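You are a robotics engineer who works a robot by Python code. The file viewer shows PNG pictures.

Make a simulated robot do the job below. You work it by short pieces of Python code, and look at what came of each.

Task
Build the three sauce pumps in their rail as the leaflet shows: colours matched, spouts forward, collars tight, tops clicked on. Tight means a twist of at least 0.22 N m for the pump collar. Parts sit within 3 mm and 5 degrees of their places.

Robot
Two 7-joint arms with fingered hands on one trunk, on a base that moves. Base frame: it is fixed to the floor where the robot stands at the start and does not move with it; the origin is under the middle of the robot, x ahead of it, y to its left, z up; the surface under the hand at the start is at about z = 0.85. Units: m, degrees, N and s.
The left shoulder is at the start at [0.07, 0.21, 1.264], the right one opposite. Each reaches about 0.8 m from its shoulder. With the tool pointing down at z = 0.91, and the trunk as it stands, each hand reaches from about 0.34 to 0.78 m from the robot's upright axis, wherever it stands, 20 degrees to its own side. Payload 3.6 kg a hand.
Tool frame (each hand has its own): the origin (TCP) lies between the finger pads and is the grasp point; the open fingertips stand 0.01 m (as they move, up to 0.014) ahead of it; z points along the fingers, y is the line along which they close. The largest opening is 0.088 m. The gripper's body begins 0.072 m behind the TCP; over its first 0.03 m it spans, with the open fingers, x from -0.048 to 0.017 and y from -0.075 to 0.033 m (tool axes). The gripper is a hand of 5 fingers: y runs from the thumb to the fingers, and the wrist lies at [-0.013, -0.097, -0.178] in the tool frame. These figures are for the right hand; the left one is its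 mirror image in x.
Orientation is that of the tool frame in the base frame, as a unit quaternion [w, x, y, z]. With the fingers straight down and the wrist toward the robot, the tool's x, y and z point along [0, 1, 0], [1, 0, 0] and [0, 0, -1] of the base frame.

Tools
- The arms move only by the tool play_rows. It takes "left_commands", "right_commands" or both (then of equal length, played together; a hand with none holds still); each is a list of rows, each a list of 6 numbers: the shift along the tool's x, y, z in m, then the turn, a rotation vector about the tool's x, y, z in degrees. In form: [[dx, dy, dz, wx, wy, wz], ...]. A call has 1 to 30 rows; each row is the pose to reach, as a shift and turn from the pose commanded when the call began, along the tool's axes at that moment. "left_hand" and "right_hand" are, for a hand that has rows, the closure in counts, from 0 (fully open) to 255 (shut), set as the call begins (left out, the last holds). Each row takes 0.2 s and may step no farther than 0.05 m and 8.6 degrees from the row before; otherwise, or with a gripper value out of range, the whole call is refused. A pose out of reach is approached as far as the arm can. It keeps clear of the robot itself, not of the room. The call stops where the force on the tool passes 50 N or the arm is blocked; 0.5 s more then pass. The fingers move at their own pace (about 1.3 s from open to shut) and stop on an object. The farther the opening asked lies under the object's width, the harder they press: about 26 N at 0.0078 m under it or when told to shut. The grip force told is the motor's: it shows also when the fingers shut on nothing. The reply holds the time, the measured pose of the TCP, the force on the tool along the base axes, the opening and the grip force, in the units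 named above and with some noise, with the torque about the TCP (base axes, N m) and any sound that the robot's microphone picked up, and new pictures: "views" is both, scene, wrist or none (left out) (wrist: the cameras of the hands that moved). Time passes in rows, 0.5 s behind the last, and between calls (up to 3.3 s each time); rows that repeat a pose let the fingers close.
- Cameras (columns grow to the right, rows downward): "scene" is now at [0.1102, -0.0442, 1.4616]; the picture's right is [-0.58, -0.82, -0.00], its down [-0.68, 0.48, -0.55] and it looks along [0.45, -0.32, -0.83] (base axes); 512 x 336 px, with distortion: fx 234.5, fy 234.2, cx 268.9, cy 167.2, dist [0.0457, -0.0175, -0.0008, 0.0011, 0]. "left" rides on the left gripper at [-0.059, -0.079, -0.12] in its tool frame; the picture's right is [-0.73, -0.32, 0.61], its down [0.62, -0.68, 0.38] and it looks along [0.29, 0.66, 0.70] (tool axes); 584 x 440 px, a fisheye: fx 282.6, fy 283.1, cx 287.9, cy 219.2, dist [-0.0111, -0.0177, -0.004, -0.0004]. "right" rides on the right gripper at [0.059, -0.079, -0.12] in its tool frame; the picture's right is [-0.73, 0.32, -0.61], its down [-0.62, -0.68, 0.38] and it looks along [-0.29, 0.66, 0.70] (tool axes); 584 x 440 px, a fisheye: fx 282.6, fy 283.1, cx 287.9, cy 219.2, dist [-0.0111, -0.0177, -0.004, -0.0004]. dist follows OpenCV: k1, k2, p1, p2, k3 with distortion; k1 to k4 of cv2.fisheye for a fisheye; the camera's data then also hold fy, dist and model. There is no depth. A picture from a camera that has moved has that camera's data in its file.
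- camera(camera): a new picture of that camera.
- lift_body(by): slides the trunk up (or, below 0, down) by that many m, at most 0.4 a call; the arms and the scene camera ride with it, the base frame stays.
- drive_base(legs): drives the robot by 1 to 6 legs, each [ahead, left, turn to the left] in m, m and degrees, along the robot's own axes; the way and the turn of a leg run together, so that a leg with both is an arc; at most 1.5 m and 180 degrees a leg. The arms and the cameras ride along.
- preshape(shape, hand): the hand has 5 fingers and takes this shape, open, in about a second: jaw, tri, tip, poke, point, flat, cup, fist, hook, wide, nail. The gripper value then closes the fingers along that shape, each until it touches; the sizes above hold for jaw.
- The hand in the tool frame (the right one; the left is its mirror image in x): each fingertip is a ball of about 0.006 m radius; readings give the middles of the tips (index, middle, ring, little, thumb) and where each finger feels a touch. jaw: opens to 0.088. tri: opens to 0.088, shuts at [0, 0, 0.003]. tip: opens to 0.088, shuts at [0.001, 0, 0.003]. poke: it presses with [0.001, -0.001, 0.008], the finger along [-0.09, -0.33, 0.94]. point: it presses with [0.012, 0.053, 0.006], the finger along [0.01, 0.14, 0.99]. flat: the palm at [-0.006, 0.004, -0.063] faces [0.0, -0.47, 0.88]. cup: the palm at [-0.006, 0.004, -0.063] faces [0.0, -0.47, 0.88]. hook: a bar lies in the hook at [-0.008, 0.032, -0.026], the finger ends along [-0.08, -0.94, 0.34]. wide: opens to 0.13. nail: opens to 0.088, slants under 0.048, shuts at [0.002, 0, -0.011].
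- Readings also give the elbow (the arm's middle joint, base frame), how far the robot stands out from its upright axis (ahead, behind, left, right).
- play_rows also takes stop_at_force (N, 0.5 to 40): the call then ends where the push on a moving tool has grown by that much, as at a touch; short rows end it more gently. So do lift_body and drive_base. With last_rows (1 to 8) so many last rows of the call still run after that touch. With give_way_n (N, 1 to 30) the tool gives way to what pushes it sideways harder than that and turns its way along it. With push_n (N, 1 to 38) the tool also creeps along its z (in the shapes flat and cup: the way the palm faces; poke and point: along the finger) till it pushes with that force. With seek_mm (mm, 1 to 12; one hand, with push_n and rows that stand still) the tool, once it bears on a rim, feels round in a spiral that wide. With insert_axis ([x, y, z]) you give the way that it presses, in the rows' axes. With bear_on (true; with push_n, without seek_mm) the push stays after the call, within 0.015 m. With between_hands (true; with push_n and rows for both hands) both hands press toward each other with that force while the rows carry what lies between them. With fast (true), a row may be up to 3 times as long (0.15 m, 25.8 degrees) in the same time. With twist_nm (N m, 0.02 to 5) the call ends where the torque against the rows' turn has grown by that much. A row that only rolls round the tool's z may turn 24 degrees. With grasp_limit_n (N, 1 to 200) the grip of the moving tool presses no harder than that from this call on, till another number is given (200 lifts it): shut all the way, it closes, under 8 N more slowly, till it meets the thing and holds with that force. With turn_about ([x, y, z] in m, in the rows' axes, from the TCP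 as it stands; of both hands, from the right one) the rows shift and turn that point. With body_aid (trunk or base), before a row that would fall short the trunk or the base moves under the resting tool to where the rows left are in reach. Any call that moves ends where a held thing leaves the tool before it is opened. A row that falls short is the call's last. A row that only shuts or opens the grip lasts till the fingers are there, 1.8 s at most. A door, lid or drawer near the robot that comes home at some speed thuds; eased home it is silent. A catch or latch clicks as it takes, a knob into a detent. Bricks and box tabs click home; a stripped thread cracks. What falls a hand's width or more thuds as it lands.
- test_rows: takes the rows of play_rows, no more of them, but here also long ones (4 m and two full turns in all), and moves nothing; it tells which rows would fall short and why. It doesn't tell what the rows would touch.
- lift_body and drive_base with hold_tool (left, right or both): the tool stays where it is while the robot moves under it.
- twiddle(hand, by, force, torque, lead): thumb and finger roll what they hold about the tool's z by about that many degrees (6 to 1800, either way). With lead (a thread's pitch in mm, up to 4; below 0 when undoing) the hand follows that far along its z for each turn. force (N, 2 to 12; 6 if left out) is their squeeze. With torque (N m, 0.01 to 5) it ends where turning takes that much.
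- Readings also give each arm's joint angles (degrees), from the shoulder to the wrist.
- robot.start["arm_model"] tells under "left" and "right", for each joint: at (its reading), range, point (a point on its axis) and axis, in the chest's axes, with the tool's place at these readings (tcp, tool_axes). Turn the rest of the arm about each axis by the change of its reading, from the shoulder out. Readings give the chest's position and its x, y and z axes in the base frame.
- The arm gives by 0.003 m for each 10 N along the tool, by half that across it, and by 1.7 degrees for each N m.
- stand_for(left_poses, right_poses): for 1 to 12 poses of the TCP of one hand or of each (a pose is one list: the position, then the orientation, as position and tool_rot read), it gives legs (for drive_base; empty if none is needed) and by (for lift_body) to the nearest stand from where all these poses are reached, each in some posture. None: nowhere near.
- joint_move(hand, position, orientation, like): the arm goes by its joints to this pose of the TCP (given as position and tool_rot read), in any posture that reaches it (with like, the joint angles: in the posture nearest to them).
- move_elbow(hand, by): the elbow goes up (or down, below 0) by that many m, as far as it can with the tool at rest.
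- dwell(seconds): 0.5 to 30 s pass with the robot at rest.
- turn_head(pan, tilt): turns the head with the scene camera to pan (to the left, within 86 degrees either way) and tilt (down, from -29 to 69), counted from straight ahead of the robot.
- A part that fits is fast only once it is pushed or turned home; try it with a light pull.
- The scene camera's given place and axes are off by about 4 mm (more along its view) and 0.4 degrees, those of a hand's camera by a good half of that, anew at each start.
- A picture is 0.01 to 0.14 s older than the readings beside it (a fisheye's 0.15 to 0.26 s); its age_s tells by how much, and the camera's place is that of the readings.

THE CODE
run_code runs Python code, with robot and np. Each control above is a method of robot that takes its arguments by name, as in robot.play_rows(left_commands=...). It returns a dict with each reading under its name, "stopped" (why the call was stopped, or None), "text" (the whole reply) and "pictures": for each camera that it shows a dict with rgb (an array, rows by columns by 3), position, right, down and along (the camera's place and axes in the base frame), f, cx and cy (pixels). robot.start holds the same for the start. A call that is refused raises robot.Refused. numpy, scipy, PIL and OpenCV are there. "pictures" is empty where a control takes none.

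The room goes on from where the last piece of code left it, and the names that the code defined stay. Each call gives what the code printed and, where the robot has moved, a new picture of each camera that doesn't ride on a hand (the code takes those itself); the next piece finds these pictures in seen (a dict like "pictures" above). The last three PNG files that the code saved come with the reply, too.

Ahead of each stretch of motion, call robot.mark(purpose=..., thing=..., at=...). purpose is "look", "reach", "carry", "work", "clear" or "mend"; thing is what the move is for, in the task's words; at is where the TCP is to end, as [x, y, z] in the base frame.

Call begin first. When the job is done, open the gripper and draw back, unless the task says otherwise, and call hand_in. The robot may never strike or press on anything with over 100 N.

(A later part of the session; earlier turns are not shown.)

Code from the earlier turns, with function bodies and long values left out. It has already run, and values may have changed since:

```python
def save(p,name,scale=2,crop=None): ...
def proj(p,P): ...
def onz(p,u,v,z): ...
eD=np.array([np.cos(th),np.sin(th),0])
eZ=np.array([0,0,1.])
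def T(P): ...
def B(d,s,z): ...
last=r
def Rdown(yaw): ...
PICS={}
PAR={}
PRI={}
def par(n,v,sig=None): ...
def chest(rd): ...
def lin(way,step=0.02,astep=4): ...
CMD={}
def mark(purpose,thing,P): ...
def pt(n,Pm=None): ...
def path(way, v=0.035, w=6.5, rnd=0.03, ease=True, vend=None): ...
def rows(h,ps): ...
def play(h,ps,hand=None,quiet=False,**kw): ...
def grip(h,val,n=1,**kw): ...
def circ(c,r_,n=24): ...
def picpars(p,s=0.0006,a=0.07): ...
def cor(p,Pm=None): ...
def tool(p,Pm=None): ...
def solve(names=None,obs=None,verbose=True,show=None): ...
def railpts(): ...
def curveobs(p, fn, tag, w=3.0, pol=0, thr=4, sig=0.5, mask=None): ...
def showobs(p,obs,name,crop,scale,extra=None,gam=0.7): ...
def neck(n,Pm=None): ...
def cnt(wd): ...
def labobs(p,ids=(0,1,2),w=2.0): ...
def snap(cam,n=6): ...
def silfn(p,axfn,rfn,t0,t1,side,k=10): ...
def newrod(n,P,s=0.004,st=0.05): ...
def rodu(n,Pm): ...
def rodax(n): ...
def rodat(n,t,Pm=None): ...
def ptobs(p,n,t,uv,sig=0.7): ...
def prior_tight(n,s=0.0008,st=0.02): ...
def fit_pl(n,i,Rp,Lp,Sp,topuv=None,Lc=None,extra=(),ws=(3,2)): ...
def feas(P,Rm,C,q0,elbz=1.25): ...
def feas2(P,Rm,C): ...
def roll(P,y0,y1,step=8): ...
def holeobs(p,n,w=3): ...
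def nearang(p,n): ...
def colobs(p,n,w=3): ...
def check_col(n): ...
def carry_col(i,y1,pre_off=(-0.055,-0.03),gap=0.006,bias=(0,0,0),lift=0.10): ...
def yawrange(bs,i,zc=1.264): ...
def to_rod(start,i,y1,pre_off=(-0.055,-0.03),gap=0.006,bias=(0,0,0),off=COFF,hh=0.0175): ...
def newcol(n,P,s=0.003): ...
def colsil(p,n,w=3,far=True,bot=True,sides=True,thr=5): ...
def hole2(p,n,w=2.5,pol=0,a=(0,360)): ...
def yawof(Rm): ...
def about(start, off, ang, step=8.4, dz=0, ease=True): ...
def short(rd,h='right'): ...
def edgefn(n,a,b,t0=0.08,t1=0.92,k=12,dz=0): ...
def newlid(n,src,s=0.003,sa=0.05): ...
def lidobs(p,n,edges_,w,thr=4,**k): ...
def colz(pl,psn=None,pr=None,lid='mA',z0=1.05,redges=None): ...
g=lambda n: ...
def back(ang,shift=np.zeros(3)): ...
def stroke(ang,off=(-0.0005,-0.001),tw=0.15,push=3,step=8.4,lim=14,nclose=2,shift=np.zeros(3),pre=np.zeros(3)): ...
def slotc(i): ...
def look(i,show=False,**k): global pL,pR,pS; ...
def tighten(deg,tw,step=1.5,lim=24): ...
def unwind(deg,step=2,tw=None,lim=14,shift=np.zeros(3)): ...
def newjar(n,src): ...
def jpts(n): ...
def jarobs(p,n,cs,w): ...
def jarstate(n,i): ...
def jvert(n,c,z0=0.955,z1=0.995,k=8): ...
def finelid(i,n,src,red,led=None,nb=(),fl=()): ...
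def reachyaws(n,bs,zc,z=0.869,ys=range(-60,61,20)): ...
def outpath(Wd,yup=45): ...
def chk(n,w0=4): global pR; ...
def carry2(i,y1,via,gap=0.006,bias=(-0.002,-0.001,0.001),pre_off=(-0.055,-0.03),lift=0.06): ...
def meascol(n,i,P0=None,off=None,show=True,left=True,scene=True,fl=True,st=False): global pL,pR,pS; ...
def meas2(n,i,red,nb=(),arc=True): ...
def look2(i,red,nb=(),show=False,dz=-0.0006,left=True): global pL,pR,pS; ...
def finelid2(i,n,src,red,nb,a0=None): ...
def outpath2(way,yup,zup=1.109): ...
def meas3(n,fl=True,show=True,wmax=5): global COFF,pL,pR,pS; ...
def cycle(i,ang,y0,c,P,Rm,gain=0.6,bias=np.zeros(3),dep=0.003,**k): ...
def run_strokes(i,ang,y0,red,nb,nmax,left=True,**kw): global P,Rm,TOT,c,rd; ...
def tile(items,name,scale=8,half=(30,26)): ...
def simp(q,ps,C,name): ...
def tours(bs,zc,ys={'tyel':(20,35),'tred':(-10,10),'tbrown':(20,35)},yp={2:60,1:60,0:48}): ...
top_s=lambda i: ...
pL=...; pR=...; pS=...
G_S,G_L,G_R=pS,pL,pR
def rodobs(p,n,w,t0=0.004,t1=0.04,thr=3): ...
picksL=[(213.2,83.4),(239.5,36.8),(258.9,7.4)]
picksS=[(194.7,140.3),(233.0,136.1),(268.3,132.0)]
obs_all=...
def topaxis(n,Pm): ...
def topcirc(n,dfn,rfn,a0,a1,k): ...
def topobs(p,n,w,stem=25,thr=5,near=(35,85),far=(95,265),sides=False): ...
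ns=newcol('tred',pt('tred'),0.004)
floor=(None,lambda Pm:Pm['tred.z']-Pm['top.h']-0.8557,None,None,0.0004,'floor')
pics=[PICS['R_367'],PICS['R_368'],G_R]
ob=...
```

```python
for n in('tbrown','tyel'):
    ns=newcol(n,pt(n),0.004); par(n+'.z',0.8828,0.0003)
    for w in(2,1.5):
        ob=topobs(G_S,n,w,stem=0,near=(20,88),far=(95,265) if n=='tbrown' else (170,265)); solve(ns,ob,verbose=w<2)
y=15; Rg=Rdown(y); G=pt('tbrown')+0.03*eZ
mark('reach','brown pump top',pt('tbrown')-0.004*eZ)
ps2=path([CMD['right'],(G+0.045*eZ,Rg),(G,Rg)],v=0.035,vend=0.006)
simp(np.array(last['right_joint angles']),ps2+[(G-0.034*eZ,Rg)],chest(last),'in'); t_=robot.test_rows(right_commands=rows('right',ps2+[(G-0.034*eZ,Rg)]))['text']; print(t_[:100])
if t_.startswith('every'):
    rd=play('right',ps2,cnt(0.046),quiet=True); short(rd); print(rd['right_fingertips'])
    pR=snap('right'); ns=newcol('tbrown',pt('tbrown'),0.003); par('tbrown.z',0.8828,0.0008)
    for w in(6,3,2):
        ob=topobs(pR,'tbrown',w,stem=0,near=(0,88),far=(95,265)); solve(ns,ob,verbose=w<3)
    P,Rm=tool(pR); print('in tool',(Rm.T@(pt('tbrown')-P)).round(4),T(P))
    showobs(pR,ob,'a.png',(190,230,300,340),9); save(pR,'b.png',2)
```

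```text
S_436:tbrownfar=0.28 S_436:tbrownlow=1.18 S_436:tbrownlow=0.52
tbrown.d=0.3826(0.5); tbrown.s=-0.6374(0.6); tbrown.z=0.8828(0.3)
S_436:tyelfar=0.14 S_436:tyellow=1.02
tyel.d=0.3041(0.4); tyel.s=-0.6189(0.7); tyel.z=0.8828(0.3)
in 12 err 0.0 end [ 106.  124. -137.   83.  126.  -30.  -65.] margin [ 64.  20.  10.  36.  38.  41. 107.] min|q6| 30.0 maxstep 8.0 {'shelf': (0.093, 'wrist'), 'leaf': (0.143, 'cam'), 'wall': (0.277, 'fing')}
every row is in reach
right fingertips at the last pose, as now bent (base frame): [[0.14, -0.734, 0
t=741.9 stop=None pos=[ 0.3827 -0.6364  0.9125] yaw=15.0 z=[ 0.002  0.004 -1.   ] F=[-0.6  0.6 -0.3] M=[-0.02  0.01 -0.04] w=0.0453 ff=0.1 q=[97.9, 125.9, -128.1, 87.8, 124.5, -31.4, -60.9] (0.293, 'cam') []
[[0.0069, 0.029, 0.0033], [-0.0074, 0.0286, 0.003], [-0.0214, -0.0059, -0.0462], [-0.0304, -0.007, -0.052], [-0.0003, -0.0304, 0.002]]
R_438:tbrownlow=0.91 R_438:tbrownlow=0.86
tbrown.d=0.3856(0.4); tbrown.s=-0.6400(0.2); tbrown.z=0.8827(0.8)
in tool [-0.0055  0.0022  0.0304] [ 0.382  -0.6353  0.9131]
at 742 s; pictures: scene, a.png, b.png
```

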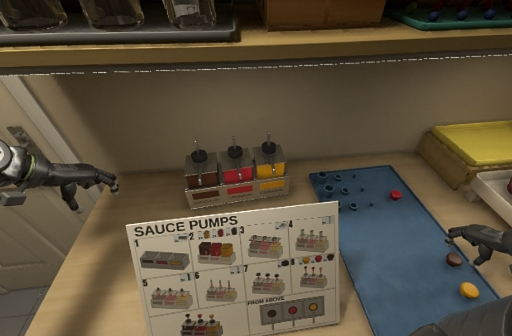

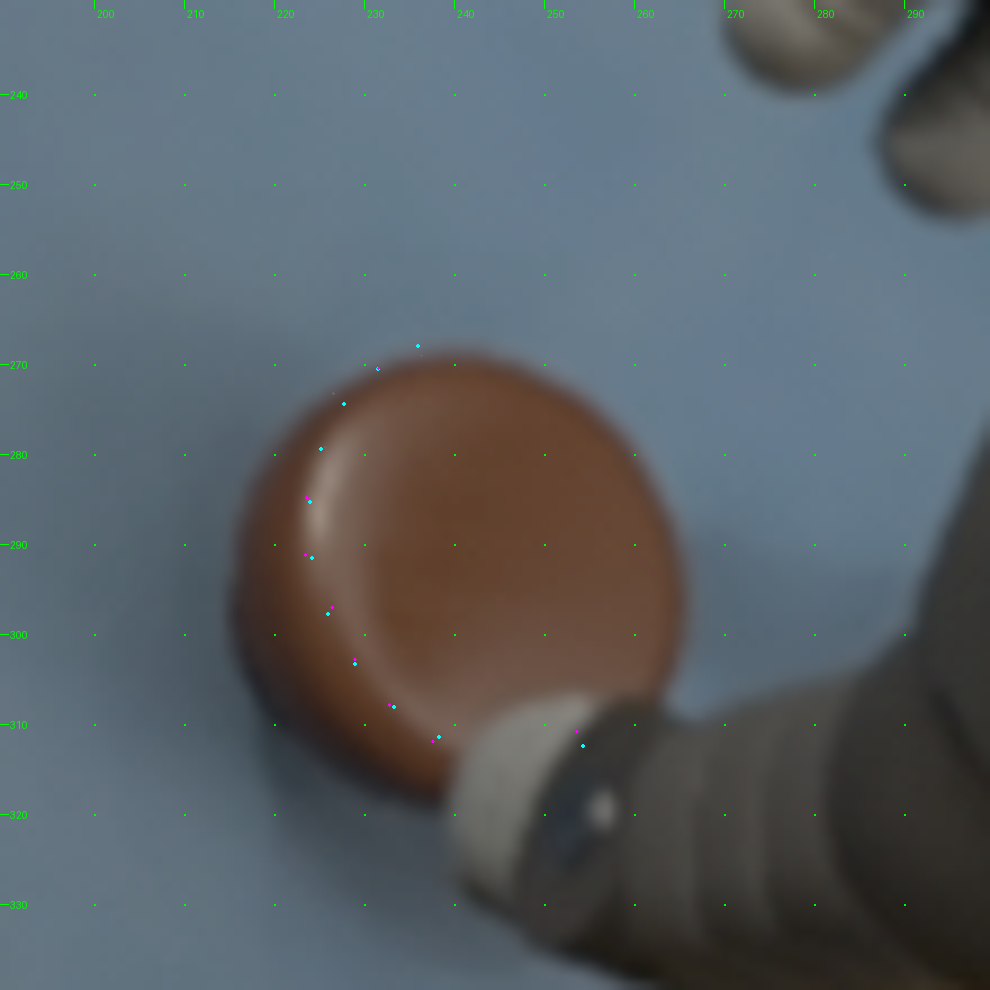

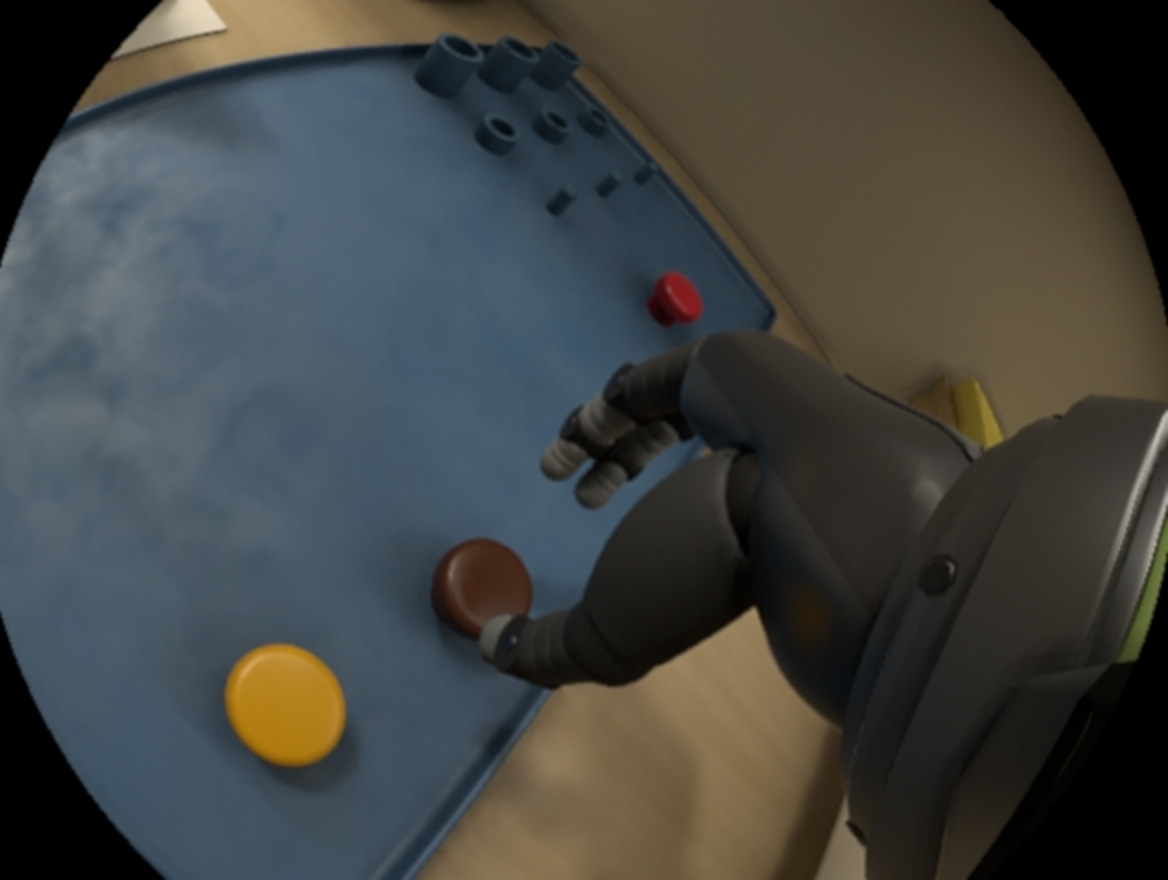

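```python
R_tb=pR; pS=snap('scene')
newcol('tbrown',onz(cor(pR),243.5,293,0.8828),0.003); par('tbrown.z',0.8828,0.001)
newcol('tyel',onz(cor(pR),143,353,0.8828),0.003); par('tyel.z',0.8828,0.001)
newcol('tred',pt('tred'),0.003); par('tred.z',0.8828,0.001)
for k in('top.R','top.t','top.rs','top.h'): par(k,PAR[k],0.001)
ties=[(None,lambda Pm,n=n:Pm[n+'.z']-Pm['top.h']-0.8557,None,None,0.0003,'floor') for n in('tbrown','tyel','tred')]
for w in(3,2,1.5):
    ob=topobs(pR,'tbrown',w,stem=0,near=(0,70),far=(130,265))+topobs(pR,'tyel',w,stem=0,near=(0,88))+topobs(pR,'tred',min(w,2),stem=60,near=(50,88))+topobs(pS,'tyel',1.5,stem=0,near=(30,88))+topobs(pS,'tbrown',1.5,stem=0,near=(30,88))
    ob+=topobs(PICS['R_367'],'tred',1.5,stem=45,near=(50,88))+topobs(G_R,'tred',1.5,stem=40,near=(50,88))
    solve([n+'.'+k for n in('tbrown','tyel','tred') for k in 'dsz']+['top.R','top.t','top.rs','top.h']+picpars(pR)+picpars(pS),ob+ties,verbose=w<2)
P,Rm=tool(pR); print('in tool',(Rm.T@(pt('tbrown')-P)).round(4),T(P))
showobs(pR,ob,'a.png',(100,250,280,395),6); showobs(pR,ob,'b.png',(315,125,365,175),14)
```

```text
R_438:tbrownlow=0.65 S_439:tbrownfar=0.81 -:floor=0.00
tbrown.d=0.3789(0.5); tbrown.s=-0.6386(0.4); tbrown.z=0.8802(0.6); tyel.d=0.3046(0.4); tyel.s=-0.6196(0.4); tyel.z=0.8826(0.5); tred.d=0.6195(0.2); tred.s=-0.6090(0.3); tred.z=0.8829(0.4); top.R=0.0169(0.1); top.t=0.0104(0.4); top.rs=0.0101(0.3); top.h=0.0270(0.4)
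in tool [-0.0028 -0.004   0.0336] [ 0.382  -0.635   0.9137]
at 742 s; pictures: a.png, b.png
```

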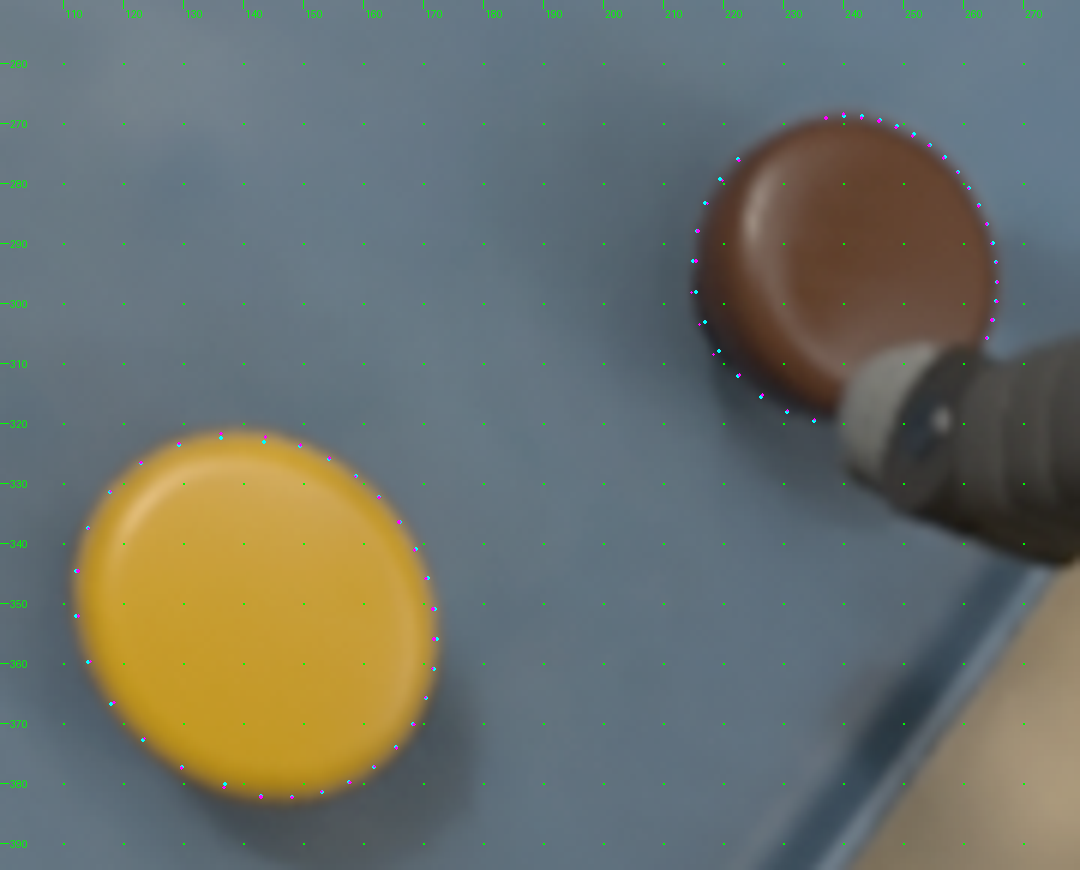

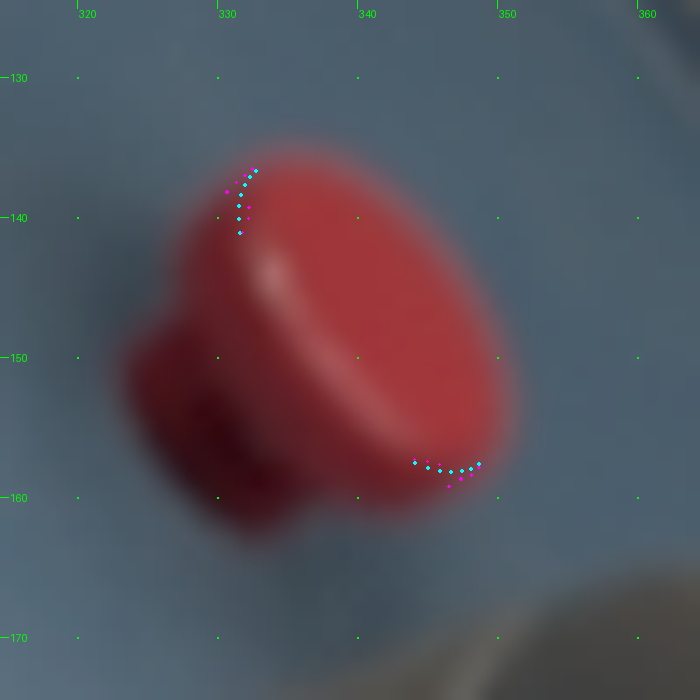

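```python
newcol('tr2',onz(cor(pR),341,147.5,0.881),0.004); PRI['tr2.z']=(0.881,0.003)
for k,v in(('top.R',0.0169),('top.t',0.0104),('top.rs',0.0101),('top.h',0.0255)): par(k,v,0.002)
for n in('tbrown','tyel'): PRI[n+'.z']=(0.881,0.003)
ties=[(None,lambda Pm,n=n:Pm[n+'.z']-Pm['top.h']-0.8557,None,None,0.0001,'floor') for n in('tbrown','tyel','tr2')]
for w in(2,1.5,1.2):
    ob=topobs(pR,'tbrown',w,stem=0,near=(0,70),far=(130,265))+topobs(pR,'tyel',w,stem=0,near=(0,88))+topobs(pR,'tr2',w,stem=75,near=(55,88),sides=(0.019,0.024))+topobs(pS,'tyel',1.5,stem=0,near=(30,88))+topobs(pS,'tbrown',1.5,stem=0,near=(30,88))
    solve([n+'.'+k for n in('tbrown','tyel','tr2') for k in 'dsz']+['top.R','top.t','top.rs','top.h']+picpars(pR)+picpars(pS),ob+ties,verbose=w<1.3)
P,Rm=tool(pR); print('in tool',(Rm.T@(pt('tbrown')-P)).round(4),T(P))
showobs(pR,ob,'a.png',(100,250,280,395),6); showobs(pR,ob,'b.png',(315,125,365,175),14,extra=circ(pt('tr2')-PAR['top.t']*eZ,PAR['top.R']))
```

```text
R_438:tbrownfar=0.21 R_438:tbrownlow=0.17 R_438:tbrownlow=0.21 R_438:tyelfar=0.20 R_438:tyellow=0.30 R_438:tyellow=0.41 R_438:tr2far=0.22 R_438:tr2low=0.26 R_438:tr2low=0.34 R_438:tr2stem=0.11 R_438:tr2ss1=0.16 R_438:tr2ss-1=0.11 S_439:tyelfar=0.44 S_439:tyellow=0.53 S_439:tyellow=0.65 S_439:tbrownfar=0.81 S_439:tbrownlow=0.64 S_439:tbrownlow=0.66 -:floor=0.00 -:floor=0.00 -:floor=0.00
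tbrown.d=0.3791(0.5); tbrown.s=-0.6388(0.5); tbrown.z=0.8794(0.4); tyel.d=0.3049(0.4); tyel.s=-0.6200(0.5); tyel.z=0.8795(0.4); tr2.d=0.6109(1.2); tr2.s=-0.6088(0.6); tr2.z=0.8795(0.4); top.R=0.0171(0.1); top.t=0.0086(0.4); top.rs=0.0107(0.2); top.h=0.0238(0.4)
in tool [-0.0029 -0.0039  0.0341] [ 0.382  -0.6351  0.9136]
at 742 s; pictures: a.png, b.png
```

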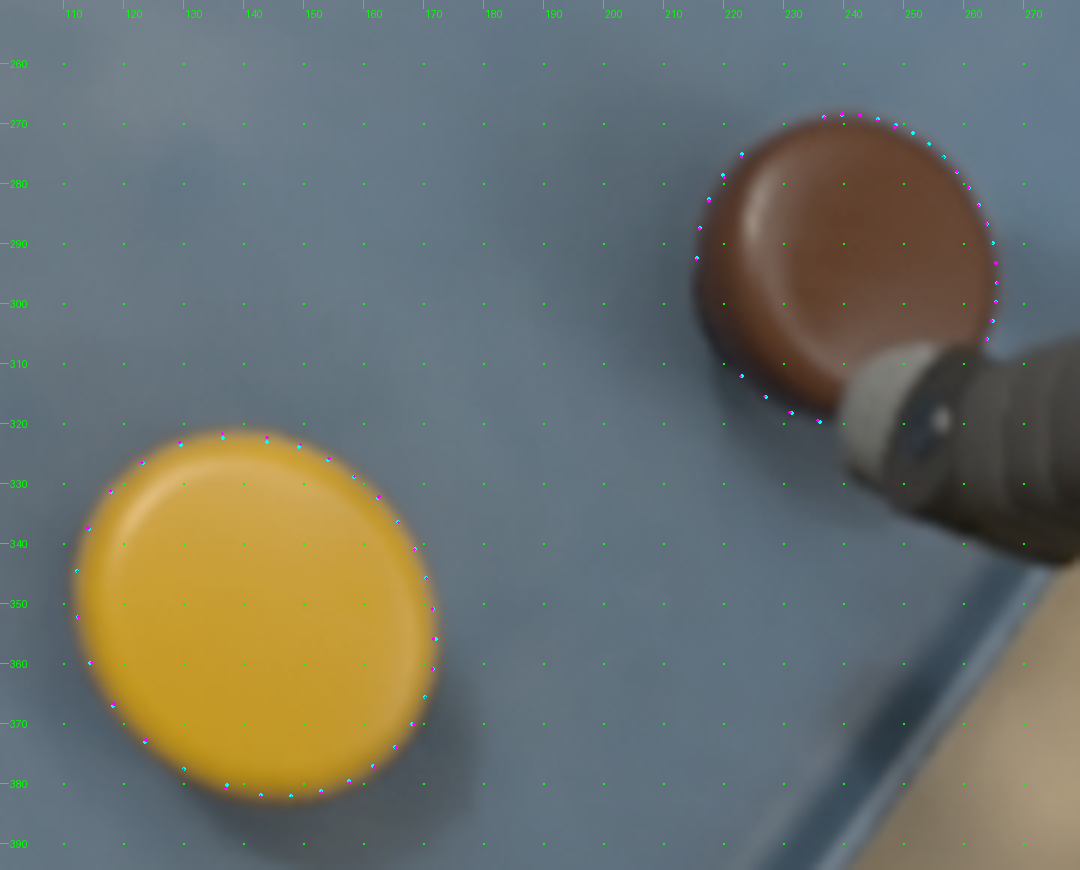

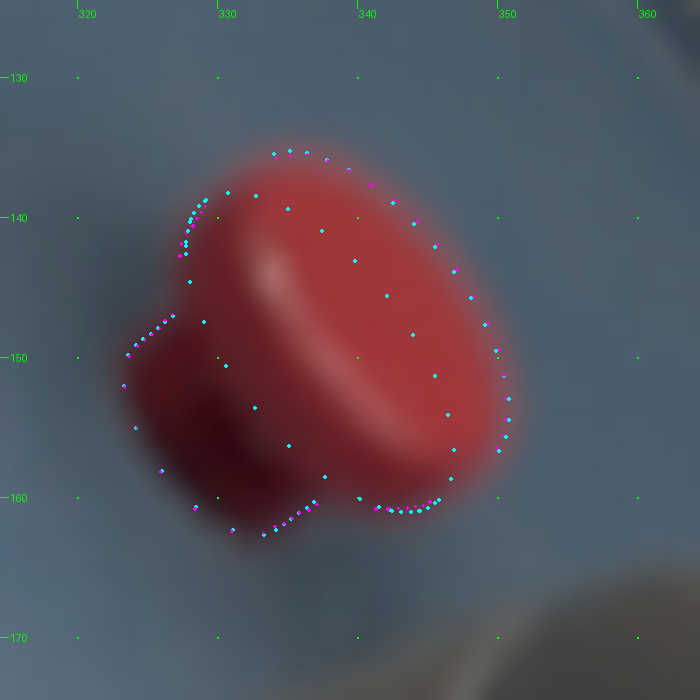

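```python
for k in('top.R','top.t','top.rs','top.h'): par(k,PAR[k],0.0003)
TNEU=np.array([0.0002,-0.001,-0.002])
def down_to(n,rot=0,hand=None):
    P,Rm=tool(pR); e=pt(n)-Rm@TNEU-P; print('move',T(e))
    Pc,Rc=CMD['right']; exy=e*[1,1,0]
    ps=[(Pc+exy*0.6+0.12*e[2]*eZ,Rc)]+[(Pc+exy+f*e[2]*eZ,Rc) for f in(0.3,0.5,0.68,0.85,1.0)]
    rd=play('right',ps,hand,stop_at_force=3,quiet=True); short(rd); return rd
def chk_top(n,m='hT2',zfix=True,far=(150,265)):
    global pR
    pR=snap('right'); P,Rm=tool(pR); ns=newcol(m,pt(n),0.003)
    if zfix: par(m+'.z',PAR[n+'.z'],0.0005)
    for w in(5,3,2):
        ob=topobs(pR,m,w,stem=0,near=(0,60),far=far); solve(ns,ob,verbose=False)
    off=Rm.T@(pt(m)-P); print('top in tool',off.round(4),'TCP',T(P)); showobs(pR,ob,'a.png',(215,220,335,340),8); return off
rd=down_to('tbrown'); off=chk_top('tbrown')
pS=snap('scene'); c=proj(cor(pS),pt('tbrown'))[0].astype(int); showobs(pS,[],'b.png',(int(c[0]-35),int(c[1]-35),int(c[0]+35),int(c[1]+25)),12,extra=circ(pt('tbrown'),0.017))
```

```text
move [-0.0019 -0.0036 -0.0362]
t=743.8 stop=None pos=[ 0.3825 -0.6403  0.8768] yaw=15.0 z=[ 0.004  0.003 -1.   ] F=[0.1 0.4 0.2] M=[-0.04 -0.04  0.01] w=0.0453 ff=0.1 q=[106.8, 125.3, -136.8, 82.0, 125.5, -31.1, -66.1] (0.292, 'cam') []
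top in tool [-0.0006 -0.0006 -0.0031] TCP [ 0.3814 -0.6392  0.8771]
at 744 s; pictures: scene, a.png, b.png
```

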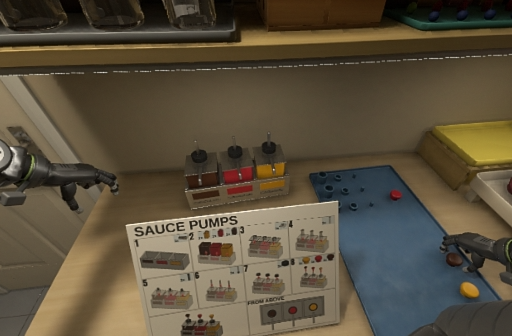

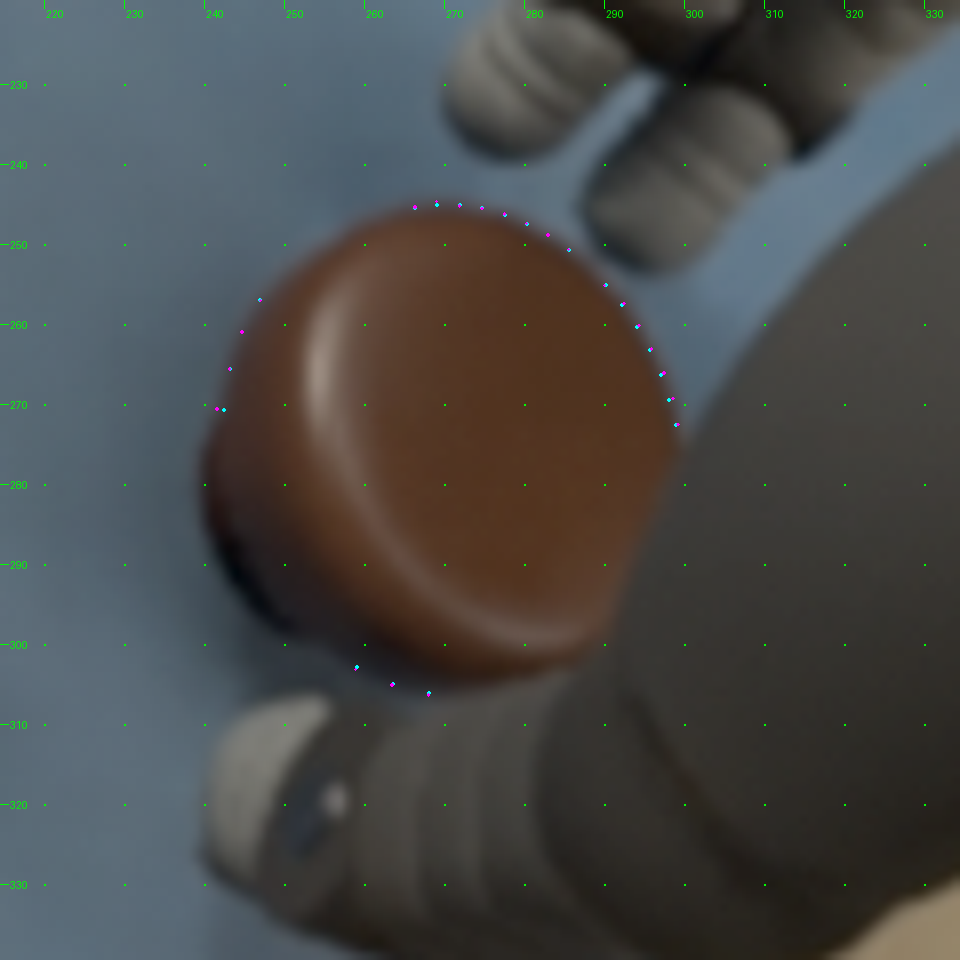

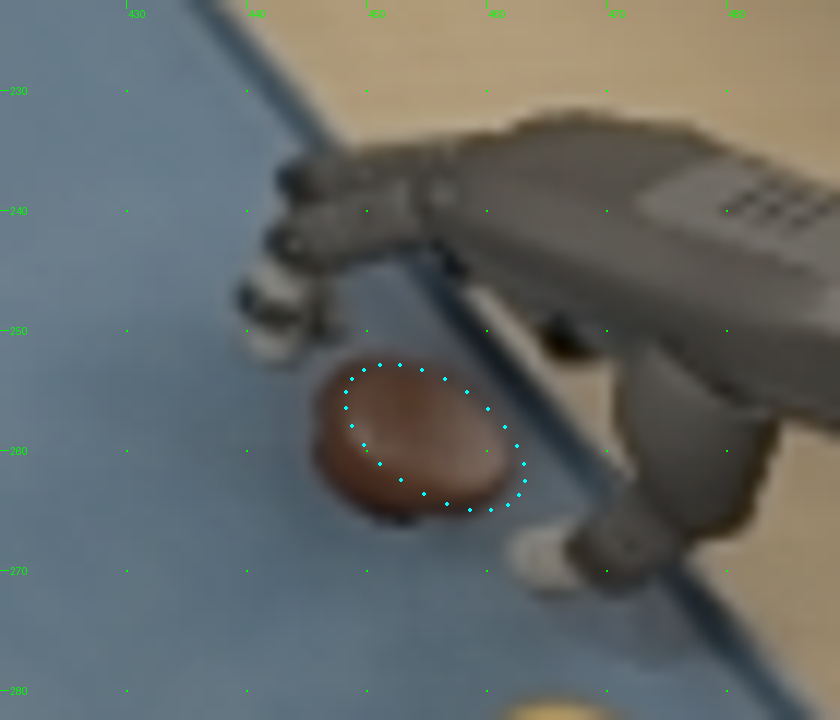

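```python
rd=grip('right',255,1,grasp_limit_n=10,quiet=True); short(rd); print(rd['right_fingertips'],rd.get('right_touch'))
off=chk_top('hT2','hT3')
```

```text
t=745.4 stop=None pos=[ 0.3823 -0.6403  0.877 ] yaw=15.0 z=[ 0.001  0.002 -1.   ] F=[-0.5  0.3  0.6] M=[-0.01 -0.01 -0.05] w=0.0275 ff=6.6 q=[106.7, 125.3, -136.8, 82.0, 125.5, -31.1, -66.0] (0.292, 'cam') []
[[0.0078, 0.0187, 0.0035], [-0.0067, 0.0198, 0.0034], [-0.0214, -0.0058, -0.05], [-0.0297, -0.0068, -0.0554], [0.0003, -0.0216, 0.0031]] [[0.0059, 0.0148, 0.0038], [-0.0059, 0.0165, 0.0041], None, None, [-0.0001, -0.0179, 0.0022]]
top in tool [-0.0006 -0.0012 -0.0034] TCP [ 0.3812 -0.6393  0.8773]
at 745 s; pictures: scene, a.png
```

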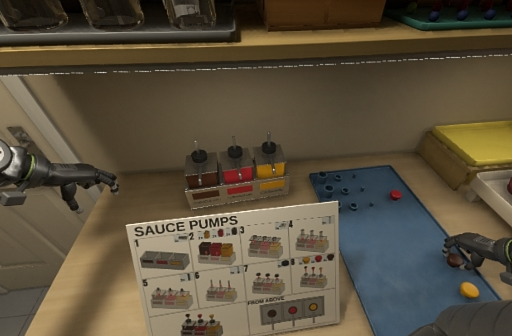

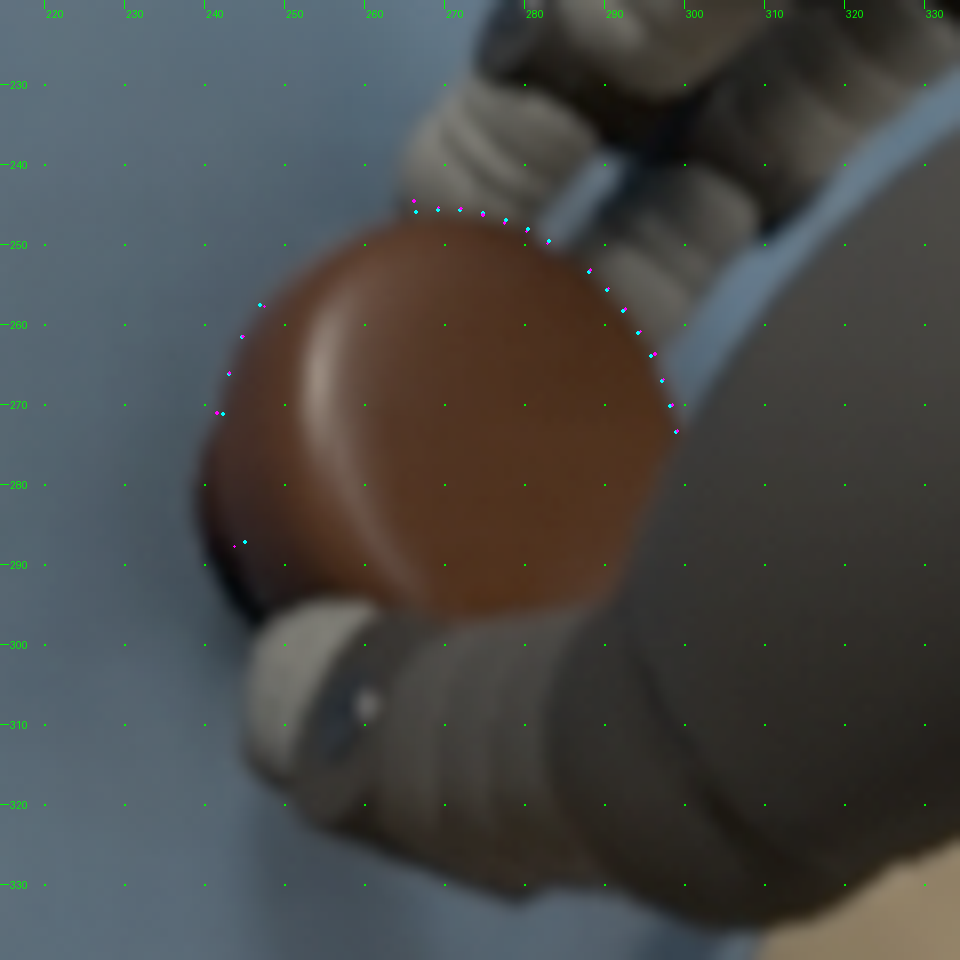

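```python
TOFF=np.array([-0.0006,-0.0012,-0.003])
def carry_top(i,y1,via,gap=0.005,bias=(-0.001,-0.001,0.0012),pre_off=(-0.04,-0.028),lift=0.06):
    P,Rm=CMD['right']; Rn=Rdown(y1); top=pt('u%d'%i)+(gap+0.024)*eZ-Rn@TOFF+B(*bias); pre=top+B(*pre_off,0.0005)
    ps=path([(P,Rm),(P+0.015*eZ,Rm)],v=0.008,vend=0.008)
    return ps+path([(P+0.015*eZ,Rm),(P+lift*eZ,Rm)]+[(B(*v[:3]),Rdown(v[3])) for v in via]+[(pre,Rn),(top,Rn)],v=0.035,w=6.5,rnd=0.03,vend=0.004)
ps=carry_top(0,48,[(0.57,-0.42,1.06,33),(0.645,-0.10,1.09,46)])
simp(np.array(last['right_joint angles']),ps+lin([ps[-1],(ps[-1][0]-0.06*eZ,ps[-1][1])]),chest(last),'carry'); print(len(ps))
print(robot.test_rows(right_commands=rows('right',ps[2::2]+[ps[-1],(ps[-1][0]-0.06*eZ,ps[-1][1])]))['text'][:200])
print([T(p[0]).round(3).tolist() for p in ps[-6:]])
```

```text
carry 34 err 0.0 end [ 82.  11. -80.  34.  84. -52.  -9.] margin [ 63.  21.  10.  32.  38.  23. 106.] min|q6| 29.0 maxstep 12.0 {'shelf': (0.02, 'wrist'), 'leaf': (0.072, 'cam'), 'wall': (0.082, 'fing')}
30
every row is in reach
right fingertips at the last pose, as now bent (base frame): [[0.696, -0.23, 1.057], [0.703, -0.243, 1.057], [0.686, -0.267, 1.11], [0.689, -0.275, 1.115], [0.662, -0.255, 1.057]
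[[0.658, -0.064, 1.099], [0.669, -0.033, 1.108], [0.681, -0.002, 1.115], [0.699, 0.022, 1.119], [0.717, 0.034, 1.119], [0.725, 0.04, 1.119]]
at 745 s; pictures: scene
```

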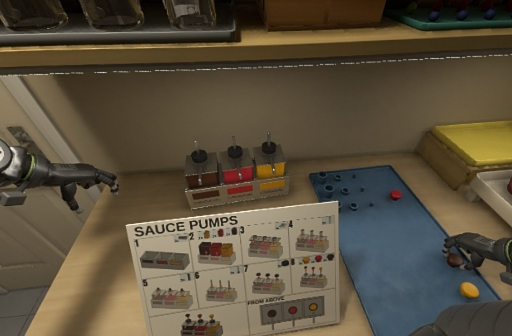

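```python
mark('carry','brown top to the chocolate pump',pt('u0')+0.012*eZ)
rd=play('right',ps)
def newtop(n,P,s=0.002,st=0.03): return newrod(n,P,s,st)
def meas_top(n,i,show=True,left=True,rod=True,tilt=True,wR=4):
    global pR,pL,pS,TOFF
    pR=snap('right'); pL=snap('left'); pS=snap('scene'); u='u%d'%i
    cs=['c0','c1','c2']
    for w in(2.5,1.5):
        ob0=labobs(pS,w=1.5)+labobs(pL,w=1.5)+lidobs(pR,'m%d'%i,[('FL','FR',0.03,0.4),('FL','FR',0.6,0.97),('FL','BL',0.05,0.9),('FR','BR',0.05,0.9)],w+1)
        ob0=[o for o in ob0 if len(o[2])]; solve(picpars(pR)+picpars(pS)+picpars(pL),ob0,verbose=False)
    P,Rm=tool(pR); ns=newtop(n,P+Rm@TOFF)
    if not tilt: ns=ns[:3]
    for w in(wR,2.5,1.5):
        ob=topobs(pR,n,w,stem=0,near=None,far=(150,265))+[o for o in[curveobs(pR,topcirc(n,lambda Pm:Pm['top.t'],lambda Pm:Pm['top.R'],nearang(pR,n)-65,nearang(pR,n)-25,6),'low',w=w,pol=0,thr=4),curveobs(pR,topcirc(n,lambda Pm:Pm['top.h'],lambda Pm:Pm['top.rs'],nearang(pR,n)-35,nearang(pR,n)+20,7),'stem',w=w,pol=0,thr=4)] if len(o[2])]
        ob+=topobs(pS,n,min(w,1.5),stem=70,near=None,far=(120,240),sides=(0.017,0.023))
        if left: ob+=topobs(pL,n,min(w,2),stem=70,near=None,far=(120,240),sides=(0.015,0.023))
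        solve(ns,ob,verbose=False)
    TOFF=Rm.T@(pt(n)-P); bot=rodat(n,PAR['top.h'])
    print('top',T(pt(n)).round(4),'tilt',np.degrees([PAR[n+'.td'],PAR[n+'.ts']]).round(1),'stem end - rod tip',T(bot-pt(u)).round(4),'in tool',TOFF.round(4),'TCP',T(P))
    if show:
        ex=np.vstack([circ(pt(u),0.0042,12) if False else circ(pt(u),0.0042)[::2],circ(rodat(u,0.03),0.0042)[::2]])
        showobs(pR,ob,'a.png',(195,220,325,340),8,extra=ex)
        c=proj(cor(pL),pt(u))[0].astype(int); showobs(pL,ob,'b.png',(int(c[0]-40),max(int(c[1]-40),0),int(c[0]+40),int(c[1]+35)),11,extra=np.array([rodat(u,t) for t in(0,0.01,0.02,0.03)]))
        c=proj(cor(pS),pt(u))[0].astype(int); showobs(pS,ob,'c.png',(int(c[0]-25),int(c[1]-25),int(c[0]+25),int(c[1]+25)),16,extra=np.array([rodat(u,t) for t in(0,0.01,0.02,0.03)]))
    return ob
ob=meas_top('tb',0)
```

```text
t=752.8 stop=None right pos=[0.7235 0.0407 1.1204] y=[0.669 0.743 0.004] z=[ 0.004  0.001 -1.   ] F=[-0.1  1.   0.2] M=[-0.05 -0.    0.  ] w=0.0271 ff=6.7
   q [88.3, 14.0, -80.6, 41.0, 84.3, -57.2, -4.0] elbow [ 0.436 -0.224  1.284] chest [-0.0327 -0.0905  1.2846] {'shelf': (0.018, 'wrist'), 'leaf': (0.106, 'upper'), 'wall': (0.084, 'fing')}
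    {'right_touch': [[0.005, 0.0141, 0.0043], [-0.0068, 0.016, 0.0039], None, None, [-0.0004, -0.0167, 0.0025]], "right joints allow a turn about the tool's z of": [70.0, -10.0]}
   meas-cmd [-0.0012  0.0006  0.0016] [ 0.08 -0.25  0.  ]
top [0.7255 0.0407 1.1204] tilt [-1.9  0.7] stem end - rod tip [-0.0006  0.0012  0.0051] in tool [-0.0028 -0.0004 -0.0005] TCP [0.7237 0.0429 1.1199]
at 753 s; pictures: scene, a.png, b.png, c.png
```

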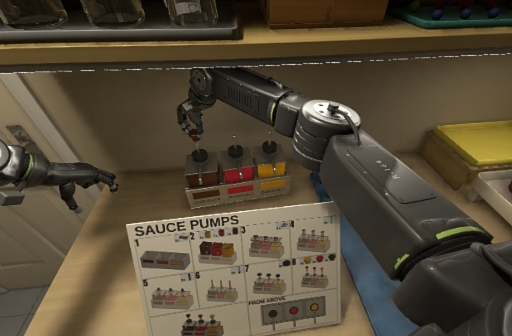

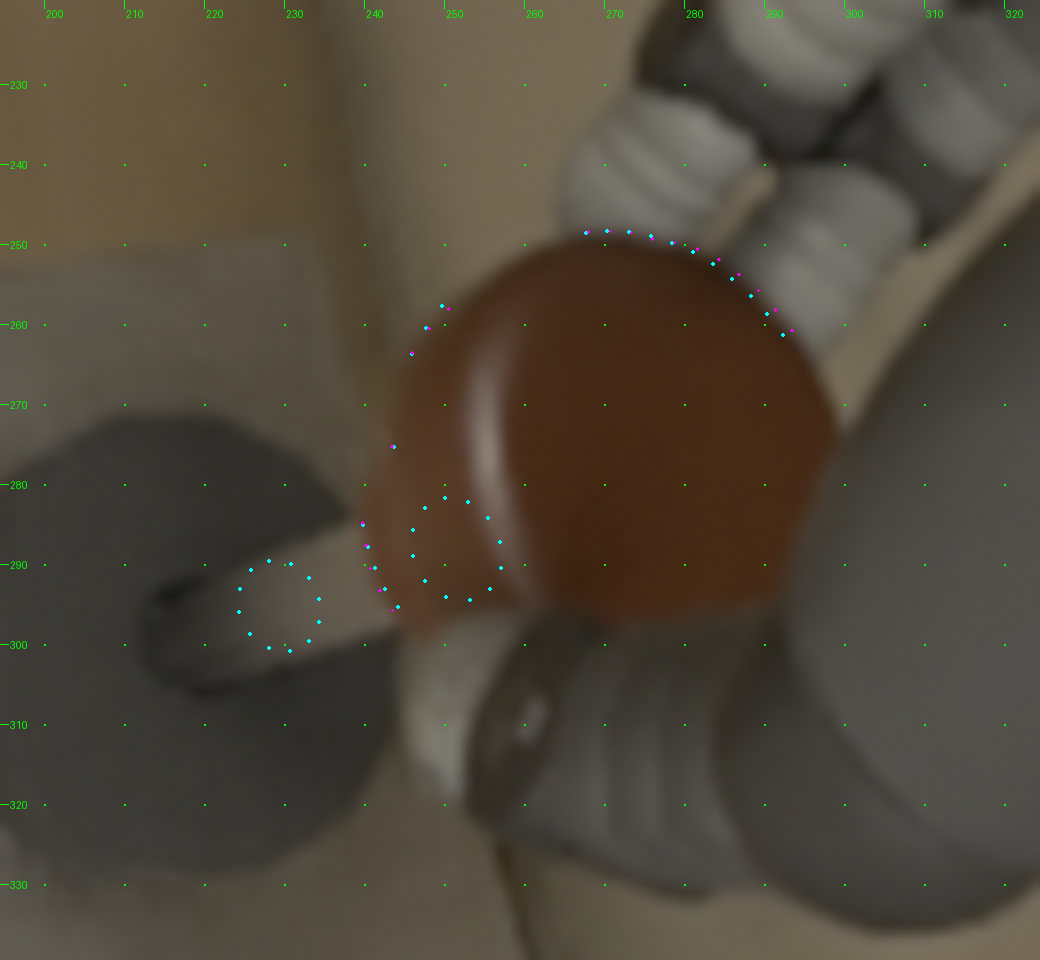

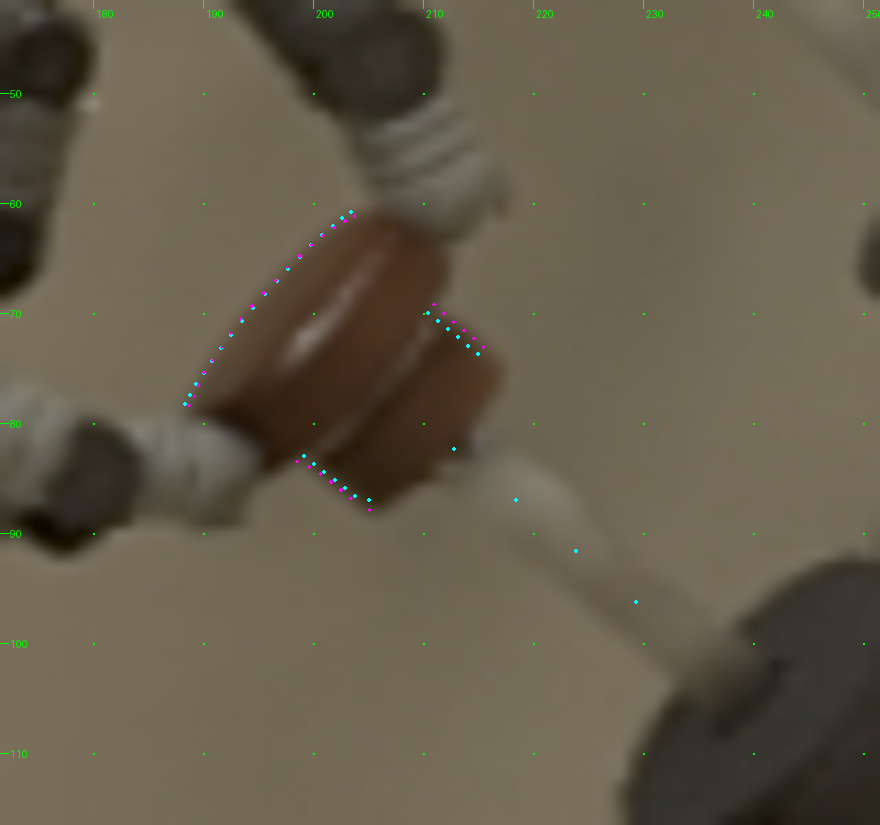

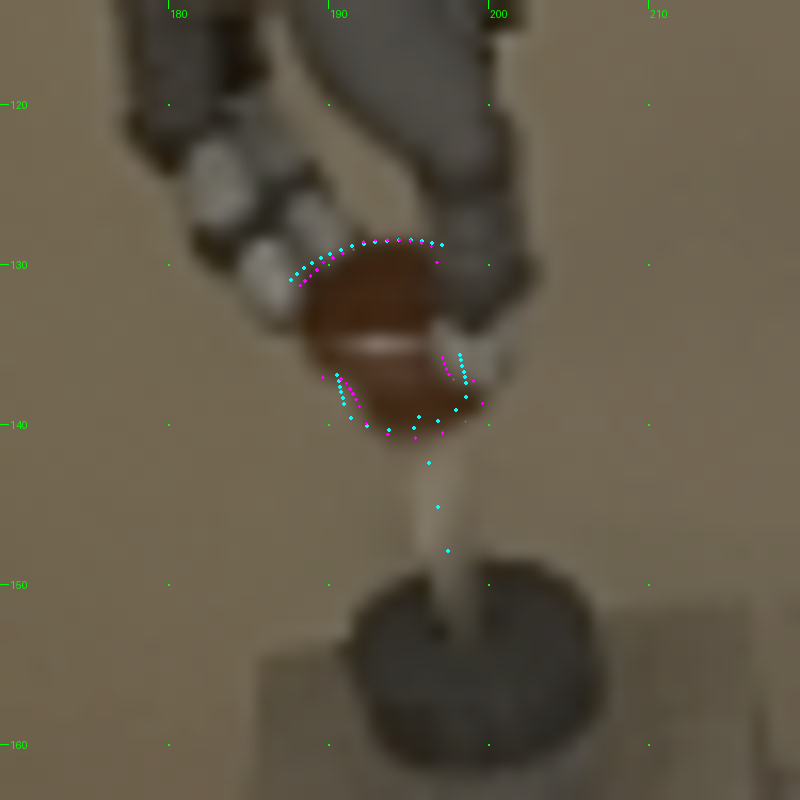

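```python
def top_all(n,i,w,left=True):
    u='u%d'%i; aR=nearang(pR,n)
    ob=topobs(pR,n,w,stem=0,near=None,far=(150,265))+[o for o in[curveobs(pR,topcirc(n,lambda Pm:Pm['top.t'],lambda Pm:Pm['top.R'],aR-70,aR-35,6),'low',w=w,pol=0,thr=4),curveobs(pR,topcirc(n,lambda Pm:Pm['top.h'],lambda Pm:Pm['top.rs'],aR-35,aR+20,7),'stem',w=w,pol=0,thr=4)] if len(o[2])]
    aS=nearang(pS,n)
    ob+=[o for o in[curveobs(pS,topcirc(n,lambda Pm:0.0012,lambda Pm:Pm['top.R']-0.0004,aS+165,aS+255,8),'far',w=min(w,1.5),pol=0,thr=5,sig=0.6),curveobs(pS,topcirc(n,lambda Pm:Pm['top.h'],lambda Pm:Pm['top.rs'],aS-80,aS+80,9),'stem',w=min(w,1.5),pol=0,thr=5,sig=0.5)] if len(o[2])]
    if left: ob+=topobs(pL,n,min(w,2),stem=75,near=None,far=(120,240),sides=(0.015,0.023))
    ro=rodobs(pR,u,min(w,2),0.02,0.04)+rodobs(pS,u,1.0,0.008,0.035)+(rodobs(pL,u,1.5,0.006,0.035) if left else [])
    return ob,ro
n='tb'; ns=[n+'.'+k for k in('d','s','z','td','ts')]; par(n+'.td',PAR[n+'.td'],0.1); par(n+'.ts',PAR[n+'.ts'],0.1)
for k,v in(('top.R',0.017),('top.t',0.0095),('top.rs',0.0115),('top.h',0.0255)): par(k,v,0.001)
prior_tight('u0',0.0006,0.015); us=['u0.d','u0.s','u0.td','u0.ts']
for w in(2.5,2,1.5):
    ob,ro=top_all(n,0,w); solve(ns+us+['top.R','top.t','top.rs','top.h']+picpars(pR),ob+ro+lidobs(pR,'m0',[('FL','FR',0.03,0.4),('FL','FR',0.6,0.97),('FL','BL',0.05,0.9),('FR','BR',0.05,0.9)],2),verbose=w<2)
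def rep_top(n,i):
    global TOFF
    P,Rm=tool(pR); TOFF=Rm.T@(pt(n)-P); u='u%d'%i
    print('top',T(pt(n)).round(4),'tilt',np.degrees([PAR[n+'.td'],PAR[n+'.ts']]).round(1),'stem end - rod tip',T(rodat(n,PAR['top.h'])-pt(u)).round(4),'in tool',TOFF.round(4),'TCP',T(P),'rod',T(pt(u)).round(4),np.degrees([PAR[u+'.td'],PAR[u+'.ts']]).round(1))
def show_top(ob,i,left=True):
    u='u%d'%i; showobs(pR,ob,'a.png',(195,220,325,340),8,extra=circ(pt(u),0.0042)[::2])
    c=proj(cor(pL),pt(u))[0].astype(int)
    if left: showobs(pL,ob,'b.png',(int(c[0]-40),max(int(c[1]-40),0),int(c[0]+40),int(c[1]+35)),11,extra=pt(u)[None])
    c=proj(cor(pS),pt(u))[0].astype(int); showobs(pS,ob,'c.png',(int(c[0]-25),int(c[1]-25),int(c[0]+25),int(c[1]+25)),16,extra=pt(u)[None])
rep_top(n,0); show_top(ob+ro,0)
```

```text
R_443:tbfar=0.26 R_443:low=0.16 R_443:stem=0.44 S_445:far=0.31 S_445:stem=0.24 L_444:tbfar=0.23 L_444:tbstem=0.41 L_444:tbss1=0.23 L_444:tbss-1=0.05 R_443:u0s1=0.74 R_443:u0s-1=0.65 S_445:u0s1=0.49 S_445:u0s-1=0.27 L_444:u0s1=0.34 L_444:u0s-1=0.33 R_443:m0FLFR=0.28 R_443:m0FLFR=0.29 R_443:m0FLBL=0.11 R_443:m0FRBR=0.18
tb.d=0.7268(0.4); tb.s=0.0399(0.3); tb.z=1.1193(0.3); tb.td=-0.0072(18.2); tb.ts=-0.0333(18.7); u0.d=0.7254(0.3); u0.s=0.0397(0.2); u0.td=-0.0171(11.3); u0.ts=0.0221(7.9); top.R=0.0182(0.3); top.t=0.0091(0.9); top.rs=0.0115(0.2); top.h=0.0249(0.3)
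top [0.7268 0.0399 1.1193] tilt [-0.4 -1.9] stem end - rod tip [ 0.0012 -0.0007  0.0027] in tool [-0.0042 -0.0001  0.0001] TCP [0.7238 0.0428 1.1194] rod [0.7254 0.0397 1.0916] [-1.   1.3]
at 753 s; pictures: a.png, b.png, c.png
```

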